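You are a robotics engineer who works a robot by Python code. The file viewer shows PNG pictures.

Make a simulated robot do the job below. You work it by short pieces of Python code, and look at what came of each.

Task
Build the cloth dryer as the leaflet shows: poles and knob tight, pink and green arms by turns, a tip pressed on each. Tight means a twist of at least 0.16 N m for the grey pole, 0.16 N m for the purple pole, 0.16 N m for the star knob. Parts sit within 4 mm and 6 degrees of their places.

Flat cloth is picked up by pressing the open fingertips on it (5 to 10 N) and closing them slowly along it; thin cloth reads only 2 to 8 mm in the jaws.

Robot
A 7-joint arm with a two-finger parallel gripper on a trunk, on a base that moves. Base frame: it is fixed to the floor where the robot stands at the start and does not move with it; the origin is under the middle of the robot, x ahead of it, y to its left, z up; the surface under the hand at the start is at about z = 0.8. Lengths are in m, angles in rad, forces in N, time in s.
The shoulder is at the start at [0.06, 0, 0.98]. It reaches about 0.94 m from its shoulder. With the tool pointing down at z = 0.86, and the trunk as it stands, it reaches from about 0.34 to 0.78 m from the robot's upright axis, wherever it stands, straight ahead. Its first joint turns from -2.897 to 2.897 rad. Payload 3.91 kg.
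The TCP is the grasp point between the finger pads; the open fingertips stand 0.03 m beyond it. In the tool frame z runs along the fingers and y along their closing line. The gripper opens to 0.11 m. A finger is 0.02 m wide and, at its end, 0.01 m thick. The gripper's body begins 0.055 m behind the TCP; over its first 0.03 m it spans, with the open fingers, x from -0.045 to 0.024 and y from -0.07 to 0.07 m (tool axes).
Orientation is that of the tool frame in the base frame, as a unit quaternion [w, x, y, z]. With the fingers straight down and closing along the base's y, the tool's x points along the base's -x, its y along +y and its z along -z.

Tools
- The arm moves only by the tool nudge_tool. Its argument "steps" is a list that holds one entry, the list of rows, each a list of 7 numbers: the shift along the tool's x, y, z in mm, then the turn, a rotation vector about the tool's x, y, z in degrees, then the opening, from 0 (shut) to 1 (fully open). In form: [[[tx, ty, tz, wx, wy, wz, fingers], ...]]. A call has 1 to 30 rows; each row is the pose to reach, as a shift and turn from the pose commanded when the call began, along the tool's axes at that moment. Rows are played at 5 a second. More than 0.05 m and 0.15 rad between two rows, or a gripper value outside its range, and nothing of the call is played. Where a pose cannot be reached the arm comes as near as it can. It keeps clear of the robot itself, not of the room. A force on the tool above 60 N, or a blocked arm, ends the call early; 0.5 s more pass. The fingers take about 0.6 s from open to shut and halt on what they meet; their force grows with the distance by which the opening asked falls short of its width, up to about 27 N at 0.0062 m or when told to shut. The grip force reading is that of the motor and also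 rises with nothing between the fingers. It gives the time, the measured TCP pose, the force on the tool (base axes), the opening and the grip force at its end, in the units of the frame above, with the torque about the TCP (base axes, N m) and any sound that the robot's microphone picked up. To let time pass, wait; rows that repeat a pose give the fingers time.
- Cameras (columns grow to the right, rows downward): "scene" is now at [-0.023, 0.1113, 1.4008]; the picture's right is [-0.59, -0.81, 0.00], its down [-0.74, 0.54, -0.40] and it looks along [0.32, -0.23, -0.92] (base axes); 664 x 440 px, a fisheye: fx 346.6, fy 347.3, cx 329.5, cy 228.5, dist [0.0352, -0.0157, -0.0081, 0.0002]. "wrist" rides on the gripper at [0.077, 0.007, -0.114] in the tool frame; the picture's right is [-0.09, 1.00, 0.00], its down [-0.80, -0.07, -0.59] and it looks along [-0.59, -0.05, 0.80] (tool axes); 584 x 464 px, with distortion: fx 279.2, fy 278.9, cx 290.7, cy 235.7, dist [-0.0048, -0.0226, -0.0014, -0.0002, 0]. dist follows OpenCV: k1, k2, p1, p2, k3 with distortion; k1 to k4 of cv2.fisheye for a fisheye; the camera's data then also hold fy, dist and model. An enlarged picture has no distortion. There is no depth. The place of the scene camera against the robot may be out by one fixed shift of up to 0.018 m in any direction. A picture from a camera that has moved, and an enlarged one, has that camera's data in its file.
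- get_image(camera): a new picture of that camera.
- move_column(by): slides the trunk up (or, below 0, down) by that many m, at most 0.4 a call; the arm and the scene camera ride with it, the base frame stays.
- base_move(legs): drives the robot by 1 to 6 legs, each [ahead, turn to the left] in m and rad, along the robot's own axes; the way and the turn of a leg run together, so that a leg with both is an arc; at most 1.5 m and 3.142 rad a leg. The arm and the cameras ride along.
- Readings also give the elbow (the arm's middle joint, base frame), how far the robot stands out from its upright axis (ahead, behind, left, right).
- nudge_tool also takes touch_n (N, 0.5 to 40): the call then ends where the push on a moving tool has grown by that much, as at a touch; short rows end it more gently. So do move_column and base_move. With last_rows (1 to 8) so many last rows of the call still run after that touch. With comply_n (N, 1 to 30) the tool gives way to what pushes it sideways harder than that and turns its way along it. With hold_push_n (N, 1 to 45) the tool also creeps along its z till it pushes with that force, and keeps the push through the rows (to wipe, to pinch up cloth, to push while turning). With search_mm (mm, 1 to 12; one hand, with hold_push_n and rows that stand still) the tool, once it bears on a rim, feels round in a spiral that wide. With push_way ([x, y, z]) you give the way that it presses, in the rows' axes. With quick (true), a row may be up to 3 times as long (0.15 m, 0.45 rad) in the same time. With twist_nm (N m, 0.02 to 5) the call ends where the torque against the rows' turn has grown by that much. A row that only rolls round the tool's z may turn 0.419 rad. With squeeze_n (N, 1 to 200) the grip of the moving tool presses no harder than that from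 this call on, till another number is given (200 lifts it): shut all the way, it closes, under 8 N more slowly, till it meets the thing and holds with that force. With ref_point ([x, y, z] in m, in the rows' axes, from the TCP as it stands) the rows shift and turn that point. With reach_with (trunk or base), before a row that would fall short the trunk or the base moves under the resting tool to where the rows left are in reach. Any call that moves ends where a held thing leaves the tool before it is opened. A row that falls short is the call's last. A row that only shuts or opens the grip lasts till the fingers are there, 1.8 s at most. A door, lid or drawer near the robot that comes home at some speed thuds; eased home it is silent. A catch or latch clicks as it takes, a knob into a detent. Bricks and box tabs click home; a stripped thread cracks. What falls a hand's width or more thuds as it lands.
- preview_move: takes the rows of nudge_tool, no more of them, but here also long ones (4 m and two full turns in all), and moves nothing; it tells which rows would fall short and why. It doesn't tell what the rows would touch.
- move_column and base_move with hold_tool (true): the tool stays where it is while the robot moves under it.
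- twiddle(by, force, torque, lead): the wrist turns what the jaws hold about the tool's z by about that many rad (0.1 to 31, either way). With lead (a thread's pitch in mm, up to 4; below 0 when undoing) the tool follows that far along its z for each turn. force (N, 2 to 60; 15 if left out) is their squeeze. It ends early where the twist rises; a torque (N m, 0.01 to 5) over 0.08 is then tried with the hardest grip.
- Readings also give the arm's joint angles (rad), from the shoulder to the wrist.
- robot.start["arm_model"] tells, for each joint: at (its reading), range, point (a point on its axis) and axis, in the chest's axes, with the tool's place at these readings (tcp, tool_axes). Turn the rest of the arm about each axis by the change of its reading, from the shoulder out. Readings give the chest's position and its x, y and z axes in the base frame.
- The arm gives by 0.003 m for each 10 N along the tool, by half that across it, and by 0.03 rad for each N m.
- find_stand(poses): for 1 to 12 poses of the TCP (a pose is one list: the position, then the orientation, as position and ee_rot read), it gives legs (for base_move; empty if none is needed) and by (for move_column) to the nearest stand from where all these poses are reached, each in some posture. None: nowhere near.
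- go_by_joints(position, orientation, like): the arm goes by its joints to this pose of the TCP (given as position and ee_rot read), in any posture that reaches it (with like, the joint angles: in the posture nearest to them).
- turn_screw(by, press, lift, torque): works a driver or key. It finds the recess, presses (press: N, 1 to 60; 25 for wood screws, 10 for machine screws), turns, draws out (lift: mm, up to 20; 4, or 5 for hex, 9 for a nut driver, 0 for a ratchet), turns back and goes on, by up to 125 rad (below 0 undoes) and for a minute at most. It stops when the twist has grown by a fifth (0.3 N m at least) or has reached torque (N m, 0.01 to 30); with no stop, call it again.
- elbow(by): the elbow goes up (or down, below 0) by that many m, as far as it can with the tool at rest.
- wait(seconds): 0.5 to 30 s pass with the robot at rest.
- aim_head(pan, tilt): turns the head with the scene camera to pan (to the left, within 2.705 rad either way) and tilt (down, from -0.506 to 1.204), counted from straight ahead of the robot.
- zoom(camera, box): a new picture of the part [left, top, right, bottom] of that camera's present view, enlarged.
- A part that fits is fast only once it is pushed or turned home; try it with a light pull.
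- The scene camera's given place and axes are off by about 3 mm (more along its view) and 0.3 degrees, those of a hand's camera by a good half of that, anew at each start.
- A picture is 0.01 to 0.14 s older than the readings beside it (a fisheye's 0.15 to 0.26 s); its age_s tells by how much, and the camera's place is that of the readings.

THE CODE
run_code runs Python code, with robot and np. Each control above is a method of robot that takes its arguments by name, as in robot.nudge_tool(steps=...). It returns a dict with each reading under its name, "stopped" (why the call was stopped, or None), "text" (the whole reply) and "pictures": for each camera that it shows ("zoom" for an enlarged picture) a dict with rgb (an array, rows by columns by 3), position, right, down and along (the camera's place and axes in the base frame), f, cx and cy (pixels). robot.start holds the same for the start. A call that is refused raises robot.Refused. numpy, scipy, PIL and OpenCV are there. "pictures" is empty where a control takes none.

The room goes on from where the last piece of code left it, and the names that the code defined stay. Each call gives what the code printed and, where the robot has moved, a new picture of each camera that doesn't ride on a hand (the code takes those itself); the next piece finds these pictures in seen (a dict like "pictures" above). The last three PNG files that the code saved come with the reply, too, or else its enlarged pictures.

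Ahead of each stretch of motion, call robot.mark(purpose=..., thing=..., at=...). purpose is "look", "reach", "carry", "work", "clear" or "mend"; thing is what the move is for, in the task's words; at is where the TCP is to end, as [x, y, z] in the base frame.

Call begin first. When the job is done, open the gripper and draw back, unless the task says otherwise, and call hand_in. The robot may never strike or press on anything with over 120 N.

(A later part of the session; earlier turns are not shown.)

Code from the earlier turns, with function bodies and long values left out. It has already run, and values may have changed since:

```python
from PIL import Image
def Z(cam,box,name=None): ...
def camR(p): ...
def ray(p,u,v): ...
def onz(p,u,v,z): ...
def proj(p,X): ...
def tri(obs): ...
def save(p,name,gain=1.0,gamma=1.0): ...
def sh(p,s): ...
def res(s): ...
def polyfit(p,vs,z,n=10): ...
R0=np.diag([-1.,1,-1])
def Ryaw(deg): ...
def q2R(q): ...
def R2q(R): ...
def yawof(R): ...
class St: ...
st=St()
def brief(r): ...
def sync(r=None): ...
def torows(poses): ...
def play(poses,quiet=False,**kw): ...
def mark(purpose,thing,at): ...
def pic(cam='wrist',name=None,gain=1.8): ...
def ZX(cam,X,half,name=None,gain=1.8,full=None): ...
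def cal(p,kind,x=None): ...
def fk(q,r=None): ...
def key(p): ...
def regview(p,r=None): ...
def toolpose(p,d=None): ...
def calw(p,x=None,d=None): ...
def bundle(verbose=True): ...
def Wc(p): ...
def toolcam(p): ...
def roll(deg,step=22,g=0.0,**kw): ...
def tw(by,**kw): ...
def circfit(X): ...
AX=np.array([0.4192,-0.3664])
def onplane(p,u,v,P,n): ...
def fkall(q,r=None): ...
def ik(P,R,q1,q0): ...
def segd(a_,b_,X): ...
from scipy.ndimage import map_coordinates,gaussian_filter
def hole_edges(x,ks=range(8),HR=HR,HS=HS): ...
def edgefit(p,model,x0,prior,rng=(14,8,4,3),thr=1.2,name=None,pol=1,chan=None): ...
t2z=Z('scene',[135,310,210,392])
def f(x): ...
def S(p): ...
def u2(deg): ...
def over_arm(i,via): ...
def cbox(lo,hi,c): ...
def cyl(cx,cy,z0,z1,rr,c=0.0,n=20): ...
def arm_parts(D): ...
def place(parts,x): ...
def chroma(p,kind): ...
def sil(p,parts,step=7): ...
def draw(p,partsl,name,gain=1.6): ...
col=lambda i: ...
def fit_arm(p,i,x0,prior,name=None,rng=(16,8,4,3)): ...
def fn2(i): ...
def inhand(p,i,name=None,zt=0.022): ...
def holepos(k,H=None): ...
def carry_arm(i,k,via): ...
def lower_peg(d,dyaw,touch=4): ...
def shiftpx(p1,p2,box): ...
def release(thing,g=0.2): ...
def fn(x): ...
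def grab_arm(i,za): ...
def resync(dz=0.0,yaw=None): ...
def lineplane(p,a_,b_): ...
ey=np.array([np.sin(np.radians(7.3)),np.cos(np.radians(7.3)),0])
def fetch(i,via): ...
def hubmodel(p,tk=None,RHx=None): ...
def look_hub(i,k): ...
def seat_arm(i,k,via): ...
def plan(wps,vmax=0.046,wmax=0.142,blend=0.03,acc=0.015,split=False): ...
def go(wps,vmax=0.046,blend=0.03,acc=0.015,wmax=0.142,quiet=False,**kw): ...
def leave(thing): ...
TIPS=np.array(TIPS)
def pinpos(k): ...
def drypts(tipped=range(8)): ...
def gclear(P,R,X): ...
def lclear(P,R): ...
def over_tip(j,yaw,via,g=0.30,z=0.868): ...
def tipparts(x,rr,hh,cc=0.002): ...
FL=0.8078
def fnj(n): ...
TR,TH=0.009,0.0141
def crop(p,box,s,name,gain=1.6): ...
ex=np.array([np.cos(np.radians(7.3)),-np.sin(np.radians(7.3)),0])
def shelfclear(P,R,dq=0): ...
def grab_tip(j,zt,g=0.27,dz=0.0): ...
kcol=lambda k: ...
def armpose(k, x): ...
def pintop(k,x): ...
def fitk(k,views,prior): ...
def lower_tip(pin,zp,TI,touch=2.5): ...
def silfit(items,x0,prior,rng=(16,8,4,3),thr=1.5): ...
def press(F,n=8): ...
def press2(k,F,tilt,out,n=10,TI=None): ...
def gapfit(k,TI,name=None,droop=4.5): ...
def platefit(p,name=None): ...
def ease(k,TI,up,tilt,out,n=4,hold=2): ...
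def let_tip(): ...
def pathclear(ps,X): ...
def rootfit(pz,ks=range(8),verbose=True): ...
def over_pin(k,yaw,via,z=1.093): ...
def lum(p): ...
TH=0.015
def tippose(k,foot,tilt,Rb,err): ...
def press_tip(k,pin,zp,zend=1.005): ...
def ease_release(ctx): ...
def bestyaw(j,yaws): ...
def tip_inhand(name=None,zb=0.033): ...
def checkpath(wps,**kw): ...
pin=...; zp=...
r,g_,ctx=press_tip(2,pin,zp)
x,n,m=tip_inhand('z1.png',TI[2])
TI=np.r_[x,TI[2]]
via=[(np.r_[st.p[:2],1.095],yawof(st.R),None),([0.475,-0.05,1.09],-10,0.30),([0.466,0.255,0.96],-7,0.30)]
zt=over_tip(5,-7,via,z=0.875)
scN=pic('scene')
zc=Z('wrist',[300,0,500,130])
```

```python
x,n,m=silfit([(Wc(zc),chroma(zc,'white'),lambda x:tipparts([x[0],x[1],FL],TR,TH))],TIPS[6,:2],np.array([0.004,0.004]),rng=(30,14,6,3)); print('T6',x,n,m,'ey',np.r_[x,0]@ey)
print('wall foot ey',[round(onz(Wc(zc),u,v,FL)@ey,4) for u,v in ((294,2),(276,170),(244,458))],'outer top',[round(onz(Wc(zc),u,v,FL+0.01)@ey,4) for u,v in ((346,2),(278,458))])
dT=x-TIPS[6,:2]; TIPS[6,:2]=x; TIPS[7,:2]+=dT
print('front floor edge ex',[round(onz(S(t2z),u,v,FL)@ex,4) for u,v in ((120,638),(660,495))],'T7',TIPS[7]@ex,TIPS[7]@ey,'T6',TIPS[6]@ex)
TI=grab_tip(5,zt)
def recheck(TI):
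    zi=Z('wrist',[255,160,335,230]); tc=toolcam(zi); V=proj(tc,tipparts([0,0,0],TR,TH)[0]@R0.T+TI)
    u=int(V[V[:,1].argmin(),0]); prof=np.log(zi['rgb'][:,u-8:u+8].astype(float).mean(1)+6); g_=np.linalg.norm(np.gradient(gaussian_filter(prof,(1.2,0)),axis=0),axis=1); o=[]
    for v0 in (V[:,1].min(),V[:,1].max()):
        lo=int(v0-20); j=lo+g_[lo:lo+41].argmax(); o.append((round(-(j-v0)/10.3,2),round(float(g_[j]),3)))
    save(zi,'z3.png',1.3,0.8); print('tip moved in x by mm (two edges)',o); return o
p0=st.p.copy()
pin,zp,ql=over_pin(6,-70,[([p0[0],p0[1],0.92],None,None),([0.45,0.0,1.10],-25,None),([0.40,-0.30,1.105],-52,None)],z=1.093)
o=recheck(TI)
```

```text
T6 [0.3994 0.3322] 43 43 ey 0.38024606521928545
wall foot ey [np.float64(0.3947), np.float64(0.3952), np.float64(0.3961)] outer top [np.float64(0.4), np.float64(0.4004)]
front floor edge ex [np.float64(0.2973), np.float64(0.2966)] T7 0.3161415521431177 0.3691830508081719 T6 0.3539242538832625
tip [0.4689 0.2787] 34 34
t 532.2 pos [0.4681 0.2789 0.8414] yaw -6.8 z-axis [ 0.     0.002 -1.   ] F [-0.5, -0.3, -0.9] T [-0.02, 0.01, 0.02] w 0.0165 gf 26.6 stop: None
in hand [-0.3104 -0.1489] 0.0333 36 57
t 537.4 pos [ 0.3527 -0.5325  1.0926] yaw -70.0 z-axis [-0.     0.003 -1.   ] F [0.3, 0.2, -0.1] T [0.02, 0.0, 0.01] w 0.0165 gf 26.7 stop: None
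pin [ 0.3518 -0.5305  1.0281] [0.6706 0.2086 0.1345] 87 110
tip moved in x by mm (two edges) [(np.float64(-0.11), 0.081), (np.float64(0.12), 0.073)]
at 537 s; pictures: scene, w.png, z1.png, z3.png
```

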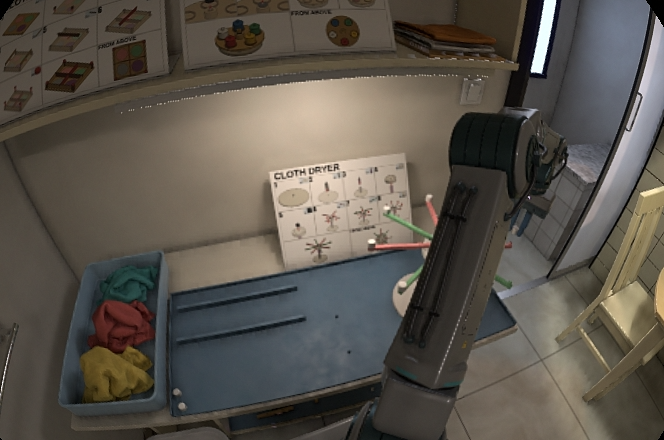

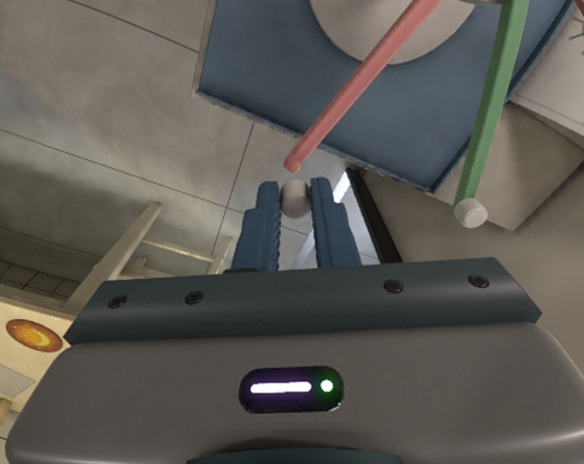

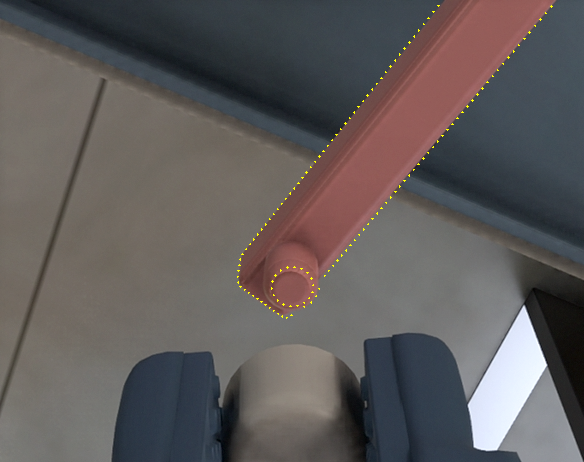

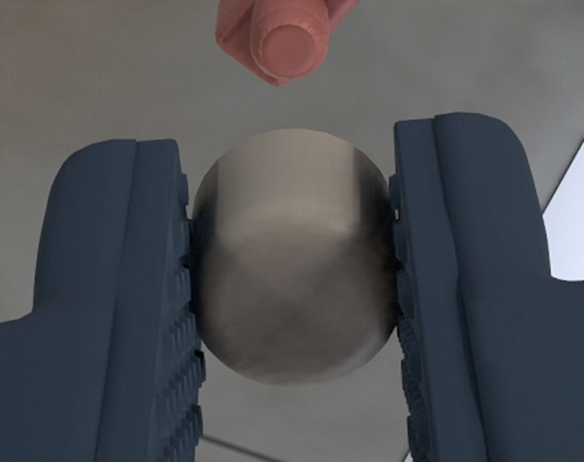

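```python
r,g_,ctx=press_tip(6,pin,zp)
assert 'snap' in r['text']
ease_release(ctx)
via=[(np.r_[st.p[:2],1.098],yawof(st.R),None),([0.39,-0.28,1.10],-30,0.27),([0.39,0.0,1.09],15,0.27),([TIPS[7,0],TIPS[7,1]-0.015,0.97],60.7,0.26)]
checkpath(via+[([*TIPS[7,:2],0.872],60.7,0.26)])
zt=over_tip(7,60.7,via,g=0.26,z=0.872); save(zt,'z1.png',1.3,0.8); print(st.last['joint angles'])
```

```text
shift [ -0.6551   2.9285 -31.5428]
t 541.8 pos [ 0.3499 -0.5337  1.0404] yaw -69.9 z-axis [ 0.035  0.078 -0.996] F [-2.0, -3.3, 7.7] T [-0.02, 0.0, 0.0] w 0.0165 gf 26.8 stop: None
   | mean force: [-1.69, -2.73, 7.27]
   | heard: snap
gap mm 0.5 dyaw 0.0 65 73 foot [ 0.351  -0.5315  1.0076]
t 543.1 pos [ 0.352  -0.5307  1.0538] yaw -69.8 z-axis [ 0.017  0.039 -0.999] F [0.1, -0.2, -0.7] T [0.02, 0.03, 0.03] w 0.0318 gf 0.0 stop: None
dryer 0.030 leaflet 0.303 lamp 0.142
t 548.6 pos [0.3606 0.3256 0.8737] yaw 60.8 z-axis [ 0.003 -0.001 -1.   ] F [-0.3, 0.2, 0.5] T [0.0, 0.02, 0.01] w 0.0285 gf 0.1 stop: None
[-0.668, 0.731, 0.192, 2.047, -0.344, 0.391, 0.072]
at 549 s; pictures: scene, z2.png, w.png, z1.png
```

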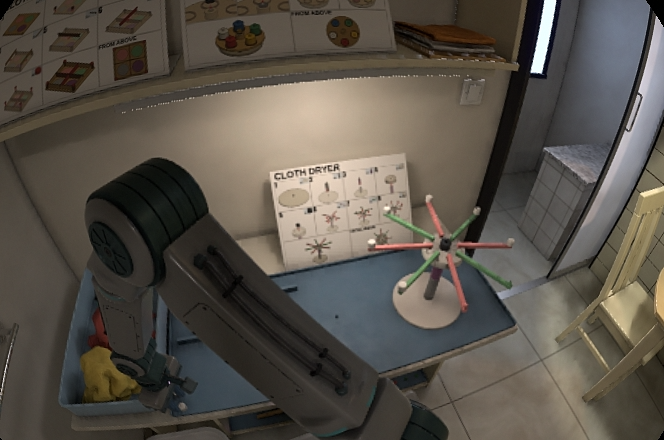

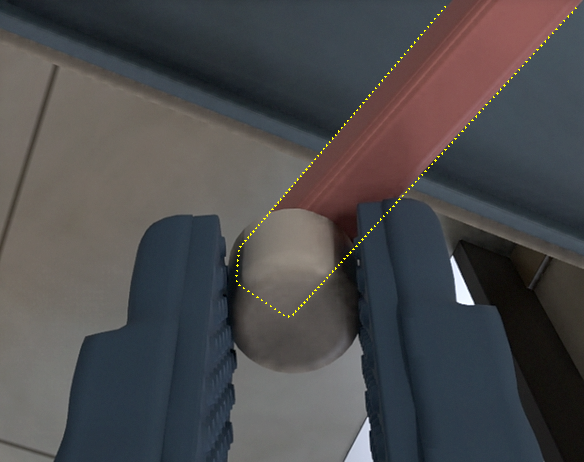

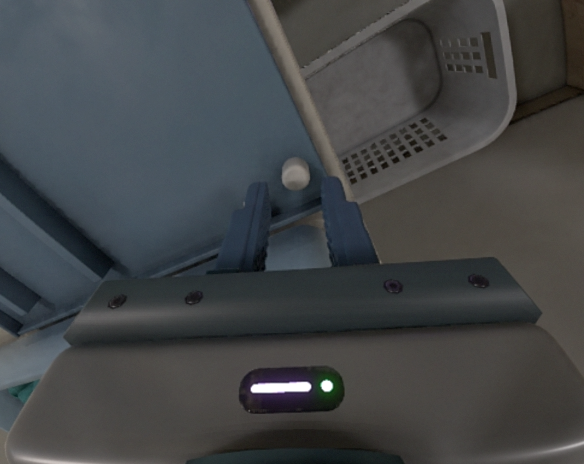

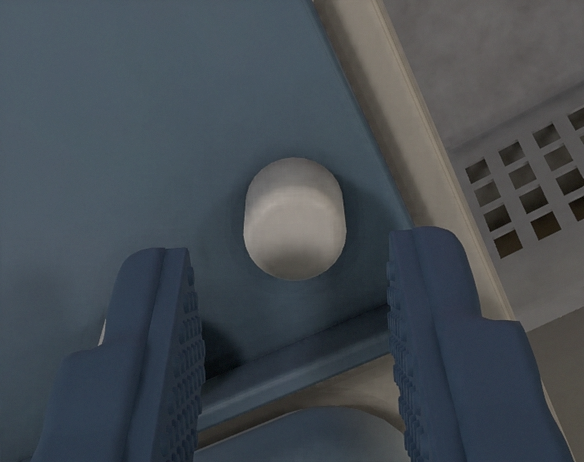

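```python
TI=grab_tip(7,zt,g=0.25,dz=0.0003)
p0=st.p.copy()
via=[([p0[0],p0[1],0.94],None,None),([0.38,0.02,1.10],25,None),([0.32,-0.28,1.108],-15,None)]
checkpath(via+[([*pinpos(5)[:2],1.093],-40,None)])
pin,zp,ql=over_pin(5,-40,via,z=1.093)
o=recheck(TI)
```

```text
tip [0.3606 0.3257] 33 33
t 550.2 pos [0.3588 0.3267 0.8408] yaw 60.8 z-axis [-0.001 -0.003 -1.   ] F [0.6, 0.3, -0.8] T [-0.02, -0.02, 0.0] w 0.017 gf 27.5 stop: None
in hand [-1.0489 -0.118 ] 0.0332 33 57
dryer 0.030 leaflet 0.338 lamp 0.187
t 555.4 pos [ 0.2572 -0.4355  1.0939] yaw -39.9 z-axis [-0.001  0.004 -1.   ] F [-0.9, 0.0, -0.1] T [-0.02, 0.01, 0.01] w 0.017 gf 27.4 stop: None
pin [ 0.2558 -0.4337  1.0281] [1.0195 0.615  0.1345] 55 78
tip moved in x by mm (two edges) [(np.float64(-0.08), 0.192), (np.float64(-0.3), 0.462)]
at 555 s; pictures: scene, w.png, z1.png, z3.png
```

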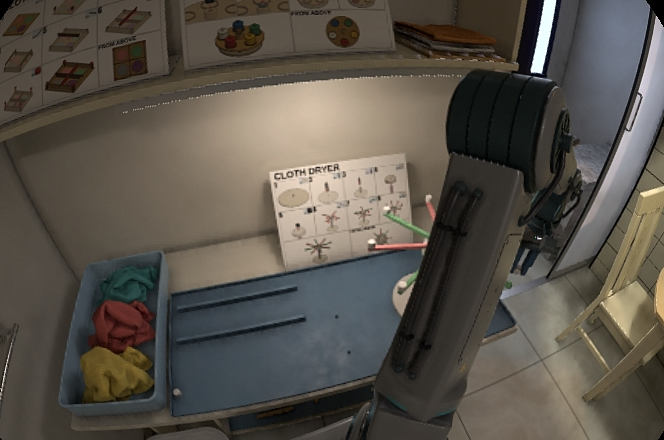

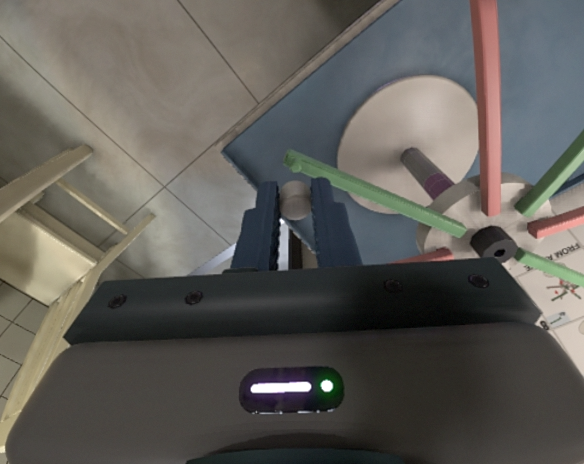

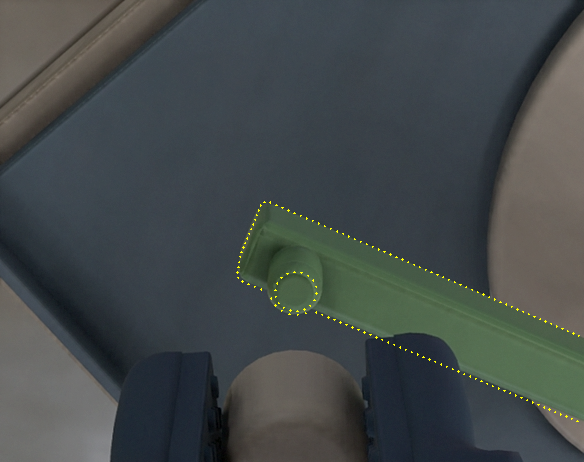

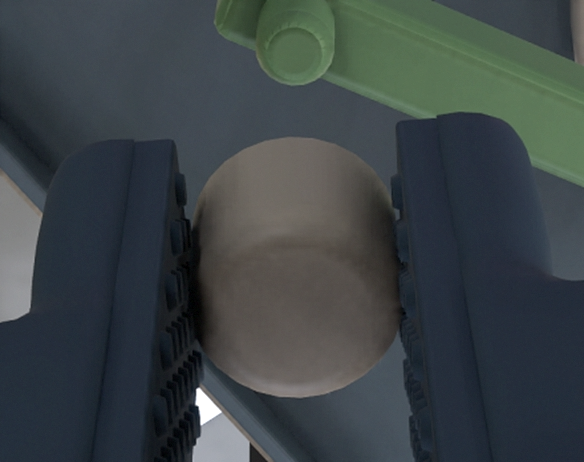

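```python
r,g_,ctx=press_tip(5,pin,zp)
assert 'snap' in r['text']
ease_release(ctx)
via=[(np.r_[st.p[:2],1.098],yawof(st.R),None),([0.33,-0.26,1.10],-10,0.27),([0.39,0.02,1.09],35,0.27),([TIPS[6,0],TIPS[6,1]-0.015,0.97],82.7,0.27)]
checkpath(via+[([*TIPS[6,:2],0.872],82.7,0.27)])
zt=over_tip(6,82.7,via,g=0.27,z=0.872); save(zt,'z1.png',1.3,0.8); print(st.last['joint angles'])
```

```text
shift [ -1.7454   2.6842 -31.2315]
t 559.7 pos [ 0.2504 -0.435   1.0415] yaw -39.8 z-axis [ 0.088  0.038 -0.995] F [0.4, 0.1, 6.6] T [0.0, -0.07, 0.01] w 0.017 gf 26.9 stop: None
   | mean force: [0.43, -0.24, 6.58]
   | heard: snap
gap mm -1.6 dyaw -0.4 13 19 foot [ 0.2541 -0.4343  1.0083]
t 561.0 pos [ 0.2531 -0.4337  1.0519] yaw -39.6 z-axis [ 0.033  0.02  -0.999] F [0.2, -0.2, -0.1] T [0.02, 0.01, 0.01] w 0.0322 gf 0.1 stop: None
dryer 0.026 leaflet 0.272 lamp 0.183
t 566.3 pos [0.3983 0.3316 0.8742] yaw 82.8 z-axis [ 0.003 -0.    -1.   ] F [-0.2, -0.5, -0.3] T [0.05, 0.01, -0.01] w 0.031 gf 0.1 stop: None
[-0.593, 0.777, 0.23, 1.939, -0.368, 0.464, -0.353]
at 566 s; pictures: scene, z2.png, w.png, z1.png
```

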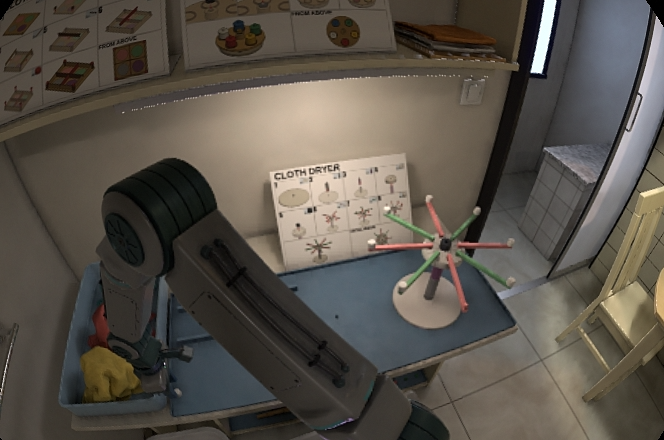

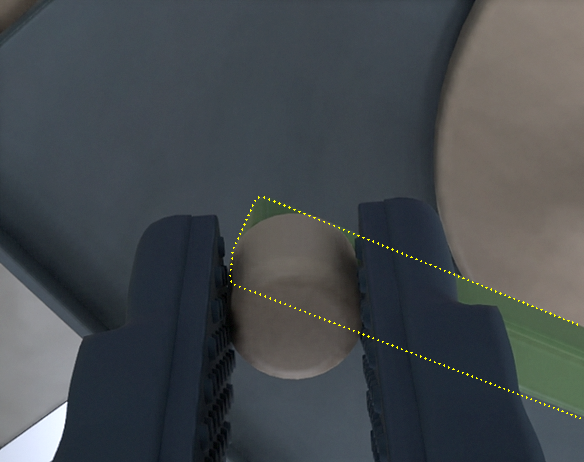

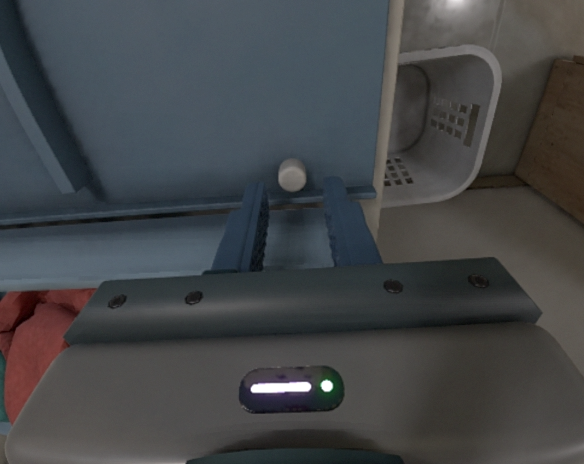

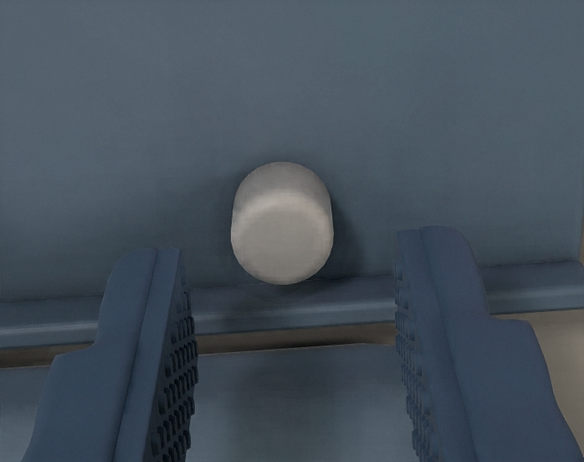

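```python
TI=grab_tip(6,zt,g=0.26,dz=0.0003)
p0=st.p.copy()
via=[([p0[0],p0[1],0.94],None,None),([0.39,0.04,1.10],40,None),([0.31,-0.20,1.108],0,None)]
checkpath(via+[([*pinpos(4)[:2],1.093],-22,None)])
pin,zp,ql=over_pin(4,-22,via,z=1.093)
o=recheck(TI); print(st.last['joint angles'])
```

```text
tip [0.4002 0.3327] 33 33
t 567.9 pos [0.3995 0.3342 0.8414] yaw 82.8 z-axis [ 0.003 -0.003 -1.   ] F [1.1, 0.6, -0.2] T [0.03, 0.01, 0.05] w 0.0167 gf 26.7 stop: None
in hand [-0.0305 -0.1471] 0.0335 37 59
dryer 0.030 leaflet 0.306 lamp 0.185
t 572.6 pos [ 0.2559 -0.2999  1.094 ] yaw -22.0 z-axis [ 0.003  0.004 -1.   ] F [0.0, 0.8, 0.0] T [-0.01, -0.06, 0.0] w 0.0167 gf 26.8 stop: None
pin [ 0.2558 -0.2979  1.0281] [0.9712 0.149  0.1345] 32 36
tip moved in x by mm (two edges) [(np.float64(0.06), 0.078), (np.float64(-0.01), 0.328)]
[0.569, 0.105, -0.452, 2.213, 0.066, 0.838, -0.679]
at 573 s; pictures: scene, w.png, z1.png, z3.png
```

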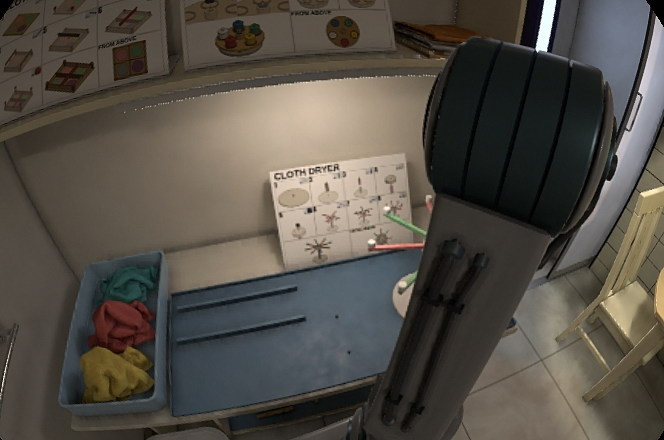

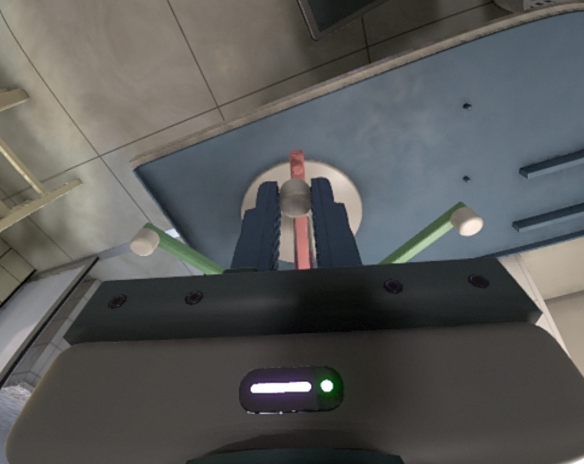

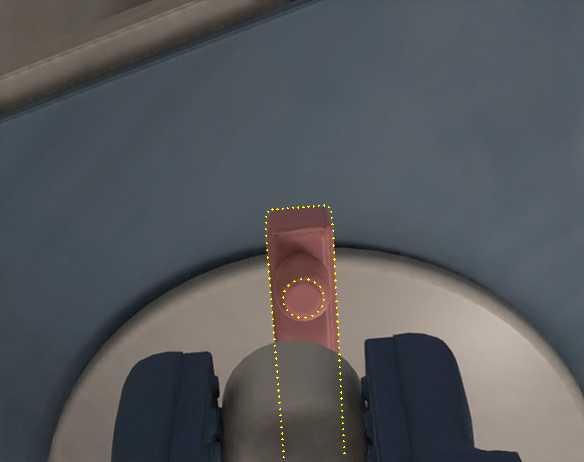

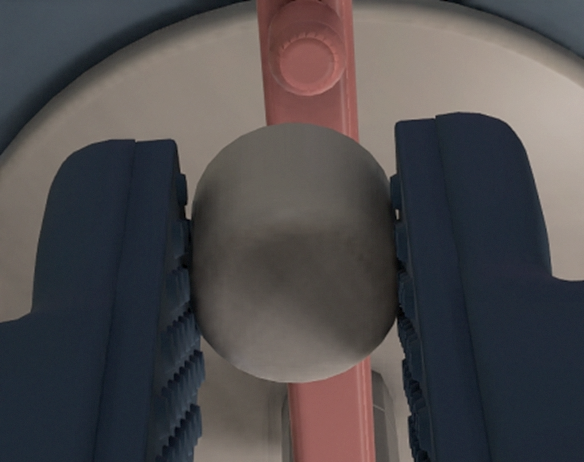

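```python
r,g_,ctx=press_tip(4,pin,zp)
assert 'snap' in r['text']
ease_release(ctx)
mark('clear','cloth dryer',[0.42,0.06,1.11])
r=go([(np.r_[st.p[:2],1.105],yawof(st.R),None),([0.33,-0.12,1.115],-10,0.5),([0.42,0.06,1.11],0,1.0)],blend=0.025)
scN=pic('scene'); big=ZX('scene',[0.405,-0.36,1.01],88,'z1.png',gain=1.3,full=scN)
draw(S(big),rootfit(big),'z3.png',1.2)
```

```text
shift [  0.4633   1.9781 -32.0149]
t 576.9 pos [ 0.2517 -0.2957  1.0414] yaw -22.1 z-axis [ 0.083 -0.034 -0.996] F [-3.2, 0.6, 8.8] T [0.02, 0.03, -0.03] w 0.0167 gf 26.6 stop: None
   | mean force: [-3.1, 1.01, 8.22]
   | heard: snap
gap mm -1.2 dyaw 0.0 32 36 foot [ 0.2546 -0.297   1.0079]
t 578.2 pos [ 0.2558 -0.2954  1.0522] yaw -21.9 z-axis [ 0.034 -0.013 -0.999] F [-0.2, -0.4, 0.2] T [-0.04, 0.0, 0.01] w 0.0318 gf 0.0 stop: None
t 581.3 pos [0.4192 0.0589 1.1123] yaw 0.2 z-axis [ 0.    -0.002 -1.   ] F [-0.3, -0.4, -0.5] T [-0.03, -0.03, -0.03] w 0.1075 gf 0.1 stop: None
shift [1.6142 0.9666] 33 46
0 root up mm -0.3 dyaw -0.2 droop 2.1
1 root up mm -0.9 dyaw 0.0 droop 2.2
2 root up mm 1.3 dyaw 0.4 droop 2.6
3 root up mm -0.0 dyaw -0.0 droop 2.2
4 root up mm 0.5 dyaw 0.5 droop 2.2
5 root up mm 0.4 dyaw 0.1 droop 2.1
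6 root up mm -0.8 dyaw -0.1 droop 2.3
7 root up mm 0.4 dyaw 0.2 droop 2.1
at 581 s; pictures: scene, w.png, z1.png, z3.png
```

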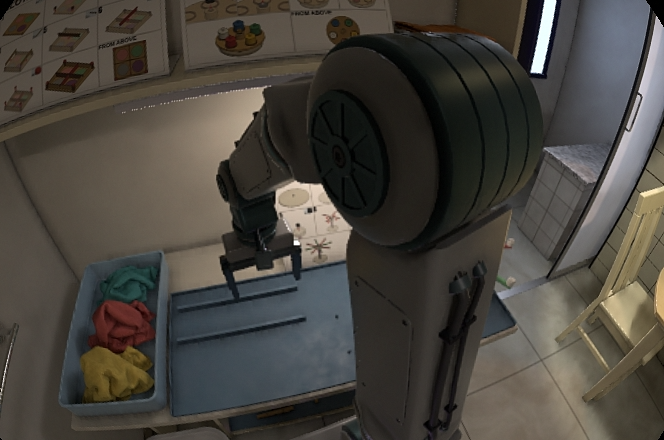

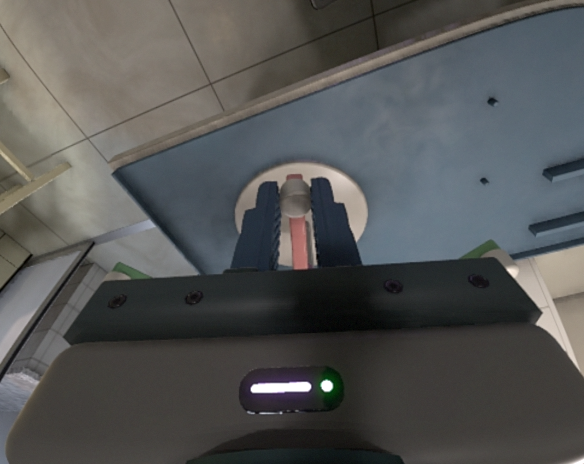

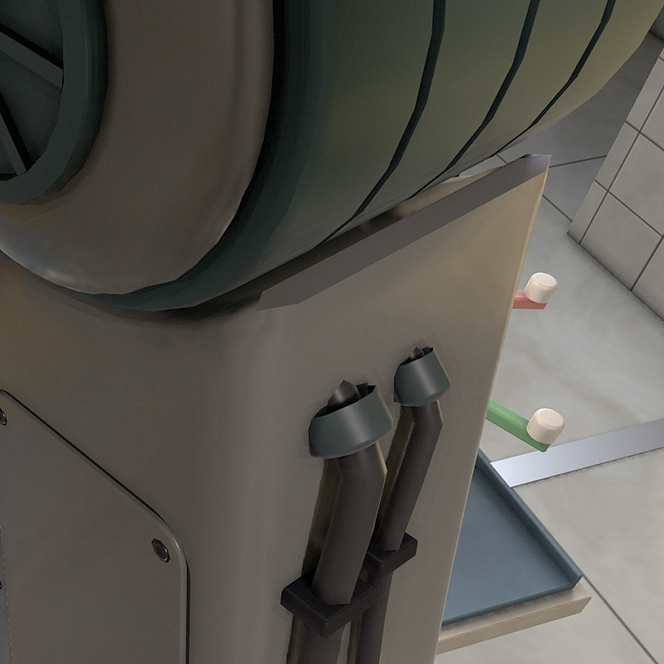

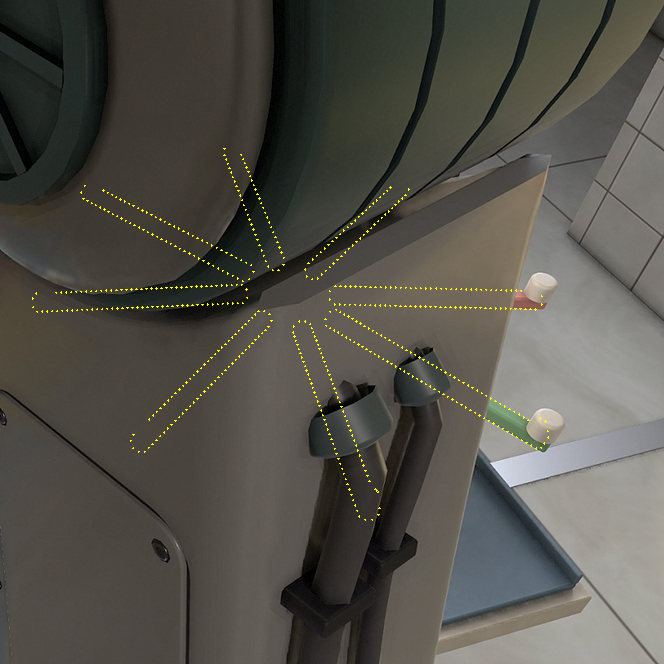

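```python
mark('look','cloth dryer',[0.49,0.17,0.96])
r=go([([0.49,0.17,0.96],0,1.0)])
scN=pic('scene'); big=ZX('scene',[0.405,-0.36,1.01],88,'z1.png',gain=1.3,full=scN)
draw(S(big),rootfit(big),'z3.png',1.2)
sh_=ZX('scene',[*AX,1.0],37,full=scN); save(sh_,'z2.png',1.3,0.8)
```

```text
t 583.3 pos [0.4889 0.1701 0.9624] yaw 0.2 z-axis [ 0.    -0.002 -1.   ] F [0.2, 0.2, 0.8] T [0.0, 0.03, 0.0] w 0.1075 gf 0.1 stop: None
shift [-0.6141 -0.9231] 377 413
0 root up mm 0.4 dyaw 0.1 droop 2.2
1 root up mm -0.4 dyaw -0.1 droop 2.1
2 root up mm 0.6 dyaw 0.1 droop 2.2
3 root up mm 0.2 dyaw -0.3 droop 2.3
4 root up mm 0.7 dyaw 0.1 droop 2.5
5 root up mm 0.2 dyaw -0.0 droop 2.3
6 root up mm 0.5 dyaw -0.1 droop 2.3
7 root up mm -0.2 dyaw -0.3 droop 2.3
at 583 s; pictures: scene, z1.png, z3.png, z2.png
```

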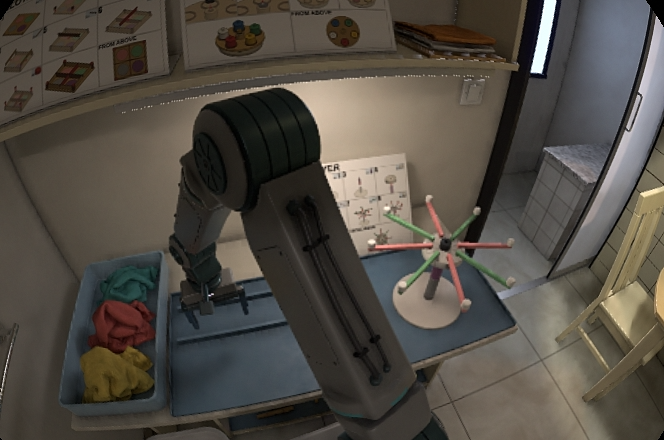

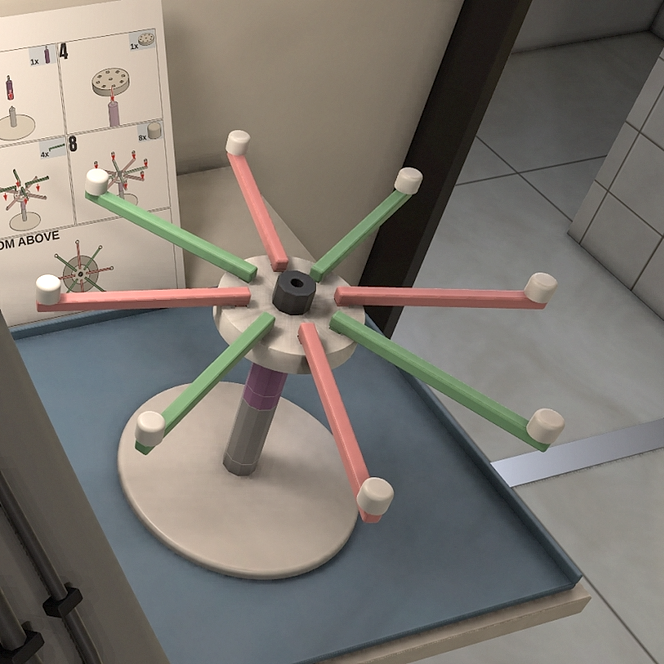

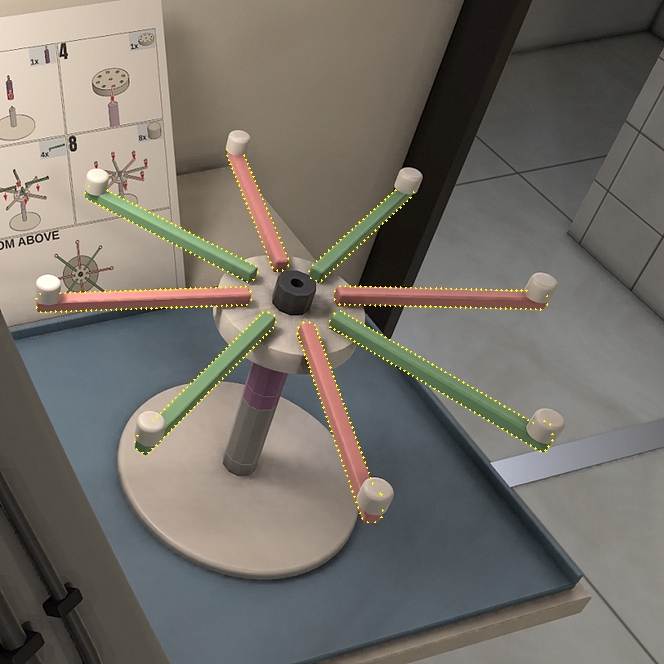

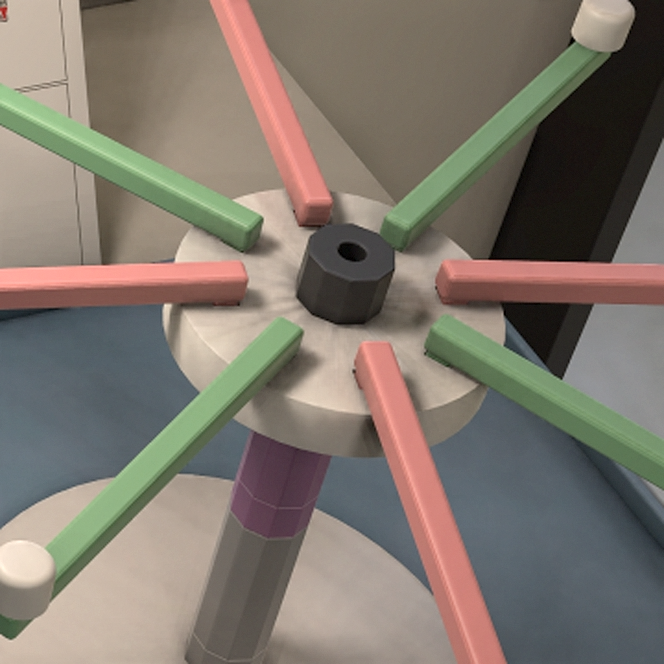

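```python
tiles=[]
for k in range(8):
    pz=ZX('scene',pinpos(k),37,full=scN); u,v=proj(S(pz),pinpos(k)-[0,0,0.006])[0].astype(int)
    tiles.append(crop(pz,[u-60,v-60,u+60,v+60],2.4,None,1.3))
Image.fromarray(np.vstack([np.hstack(tiles[:4]),np.hstack(tiles[4:])])).save('z1.png')
pz=ZX('scene',[*AX,0.87],37,full=scN); save(pz,'z2.png',1.3,0.8)
```

```text
at 583 s; pictures: z1.png, z2.png
```

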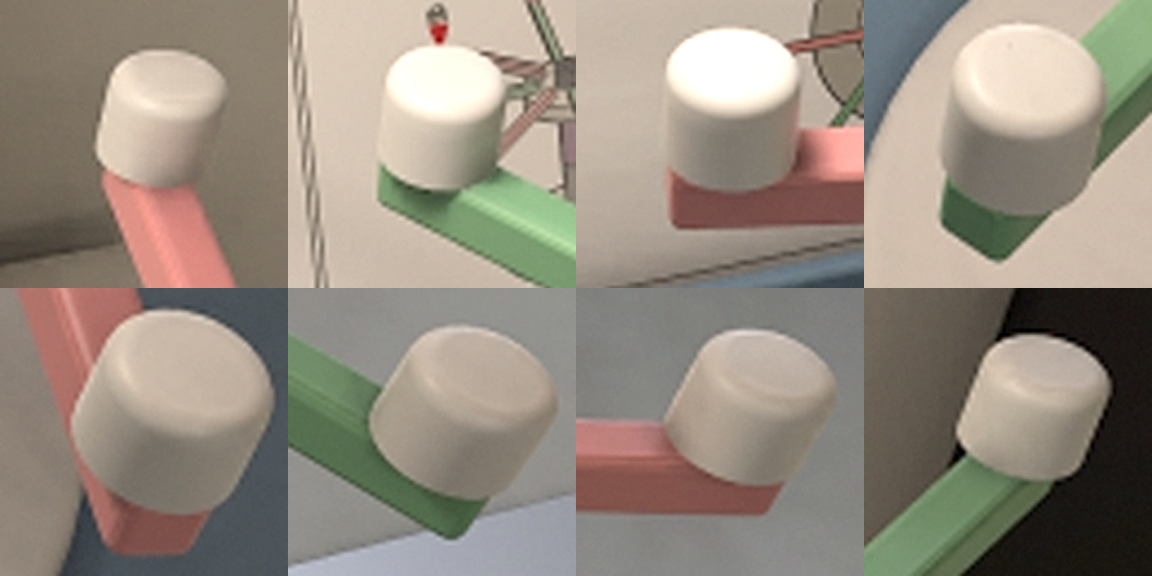

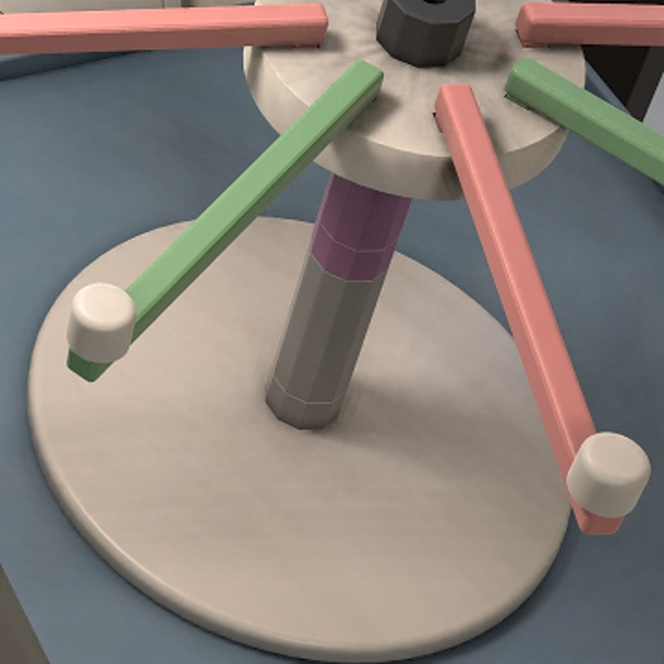

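Request:
hand_in()

```text
Handed in.
```

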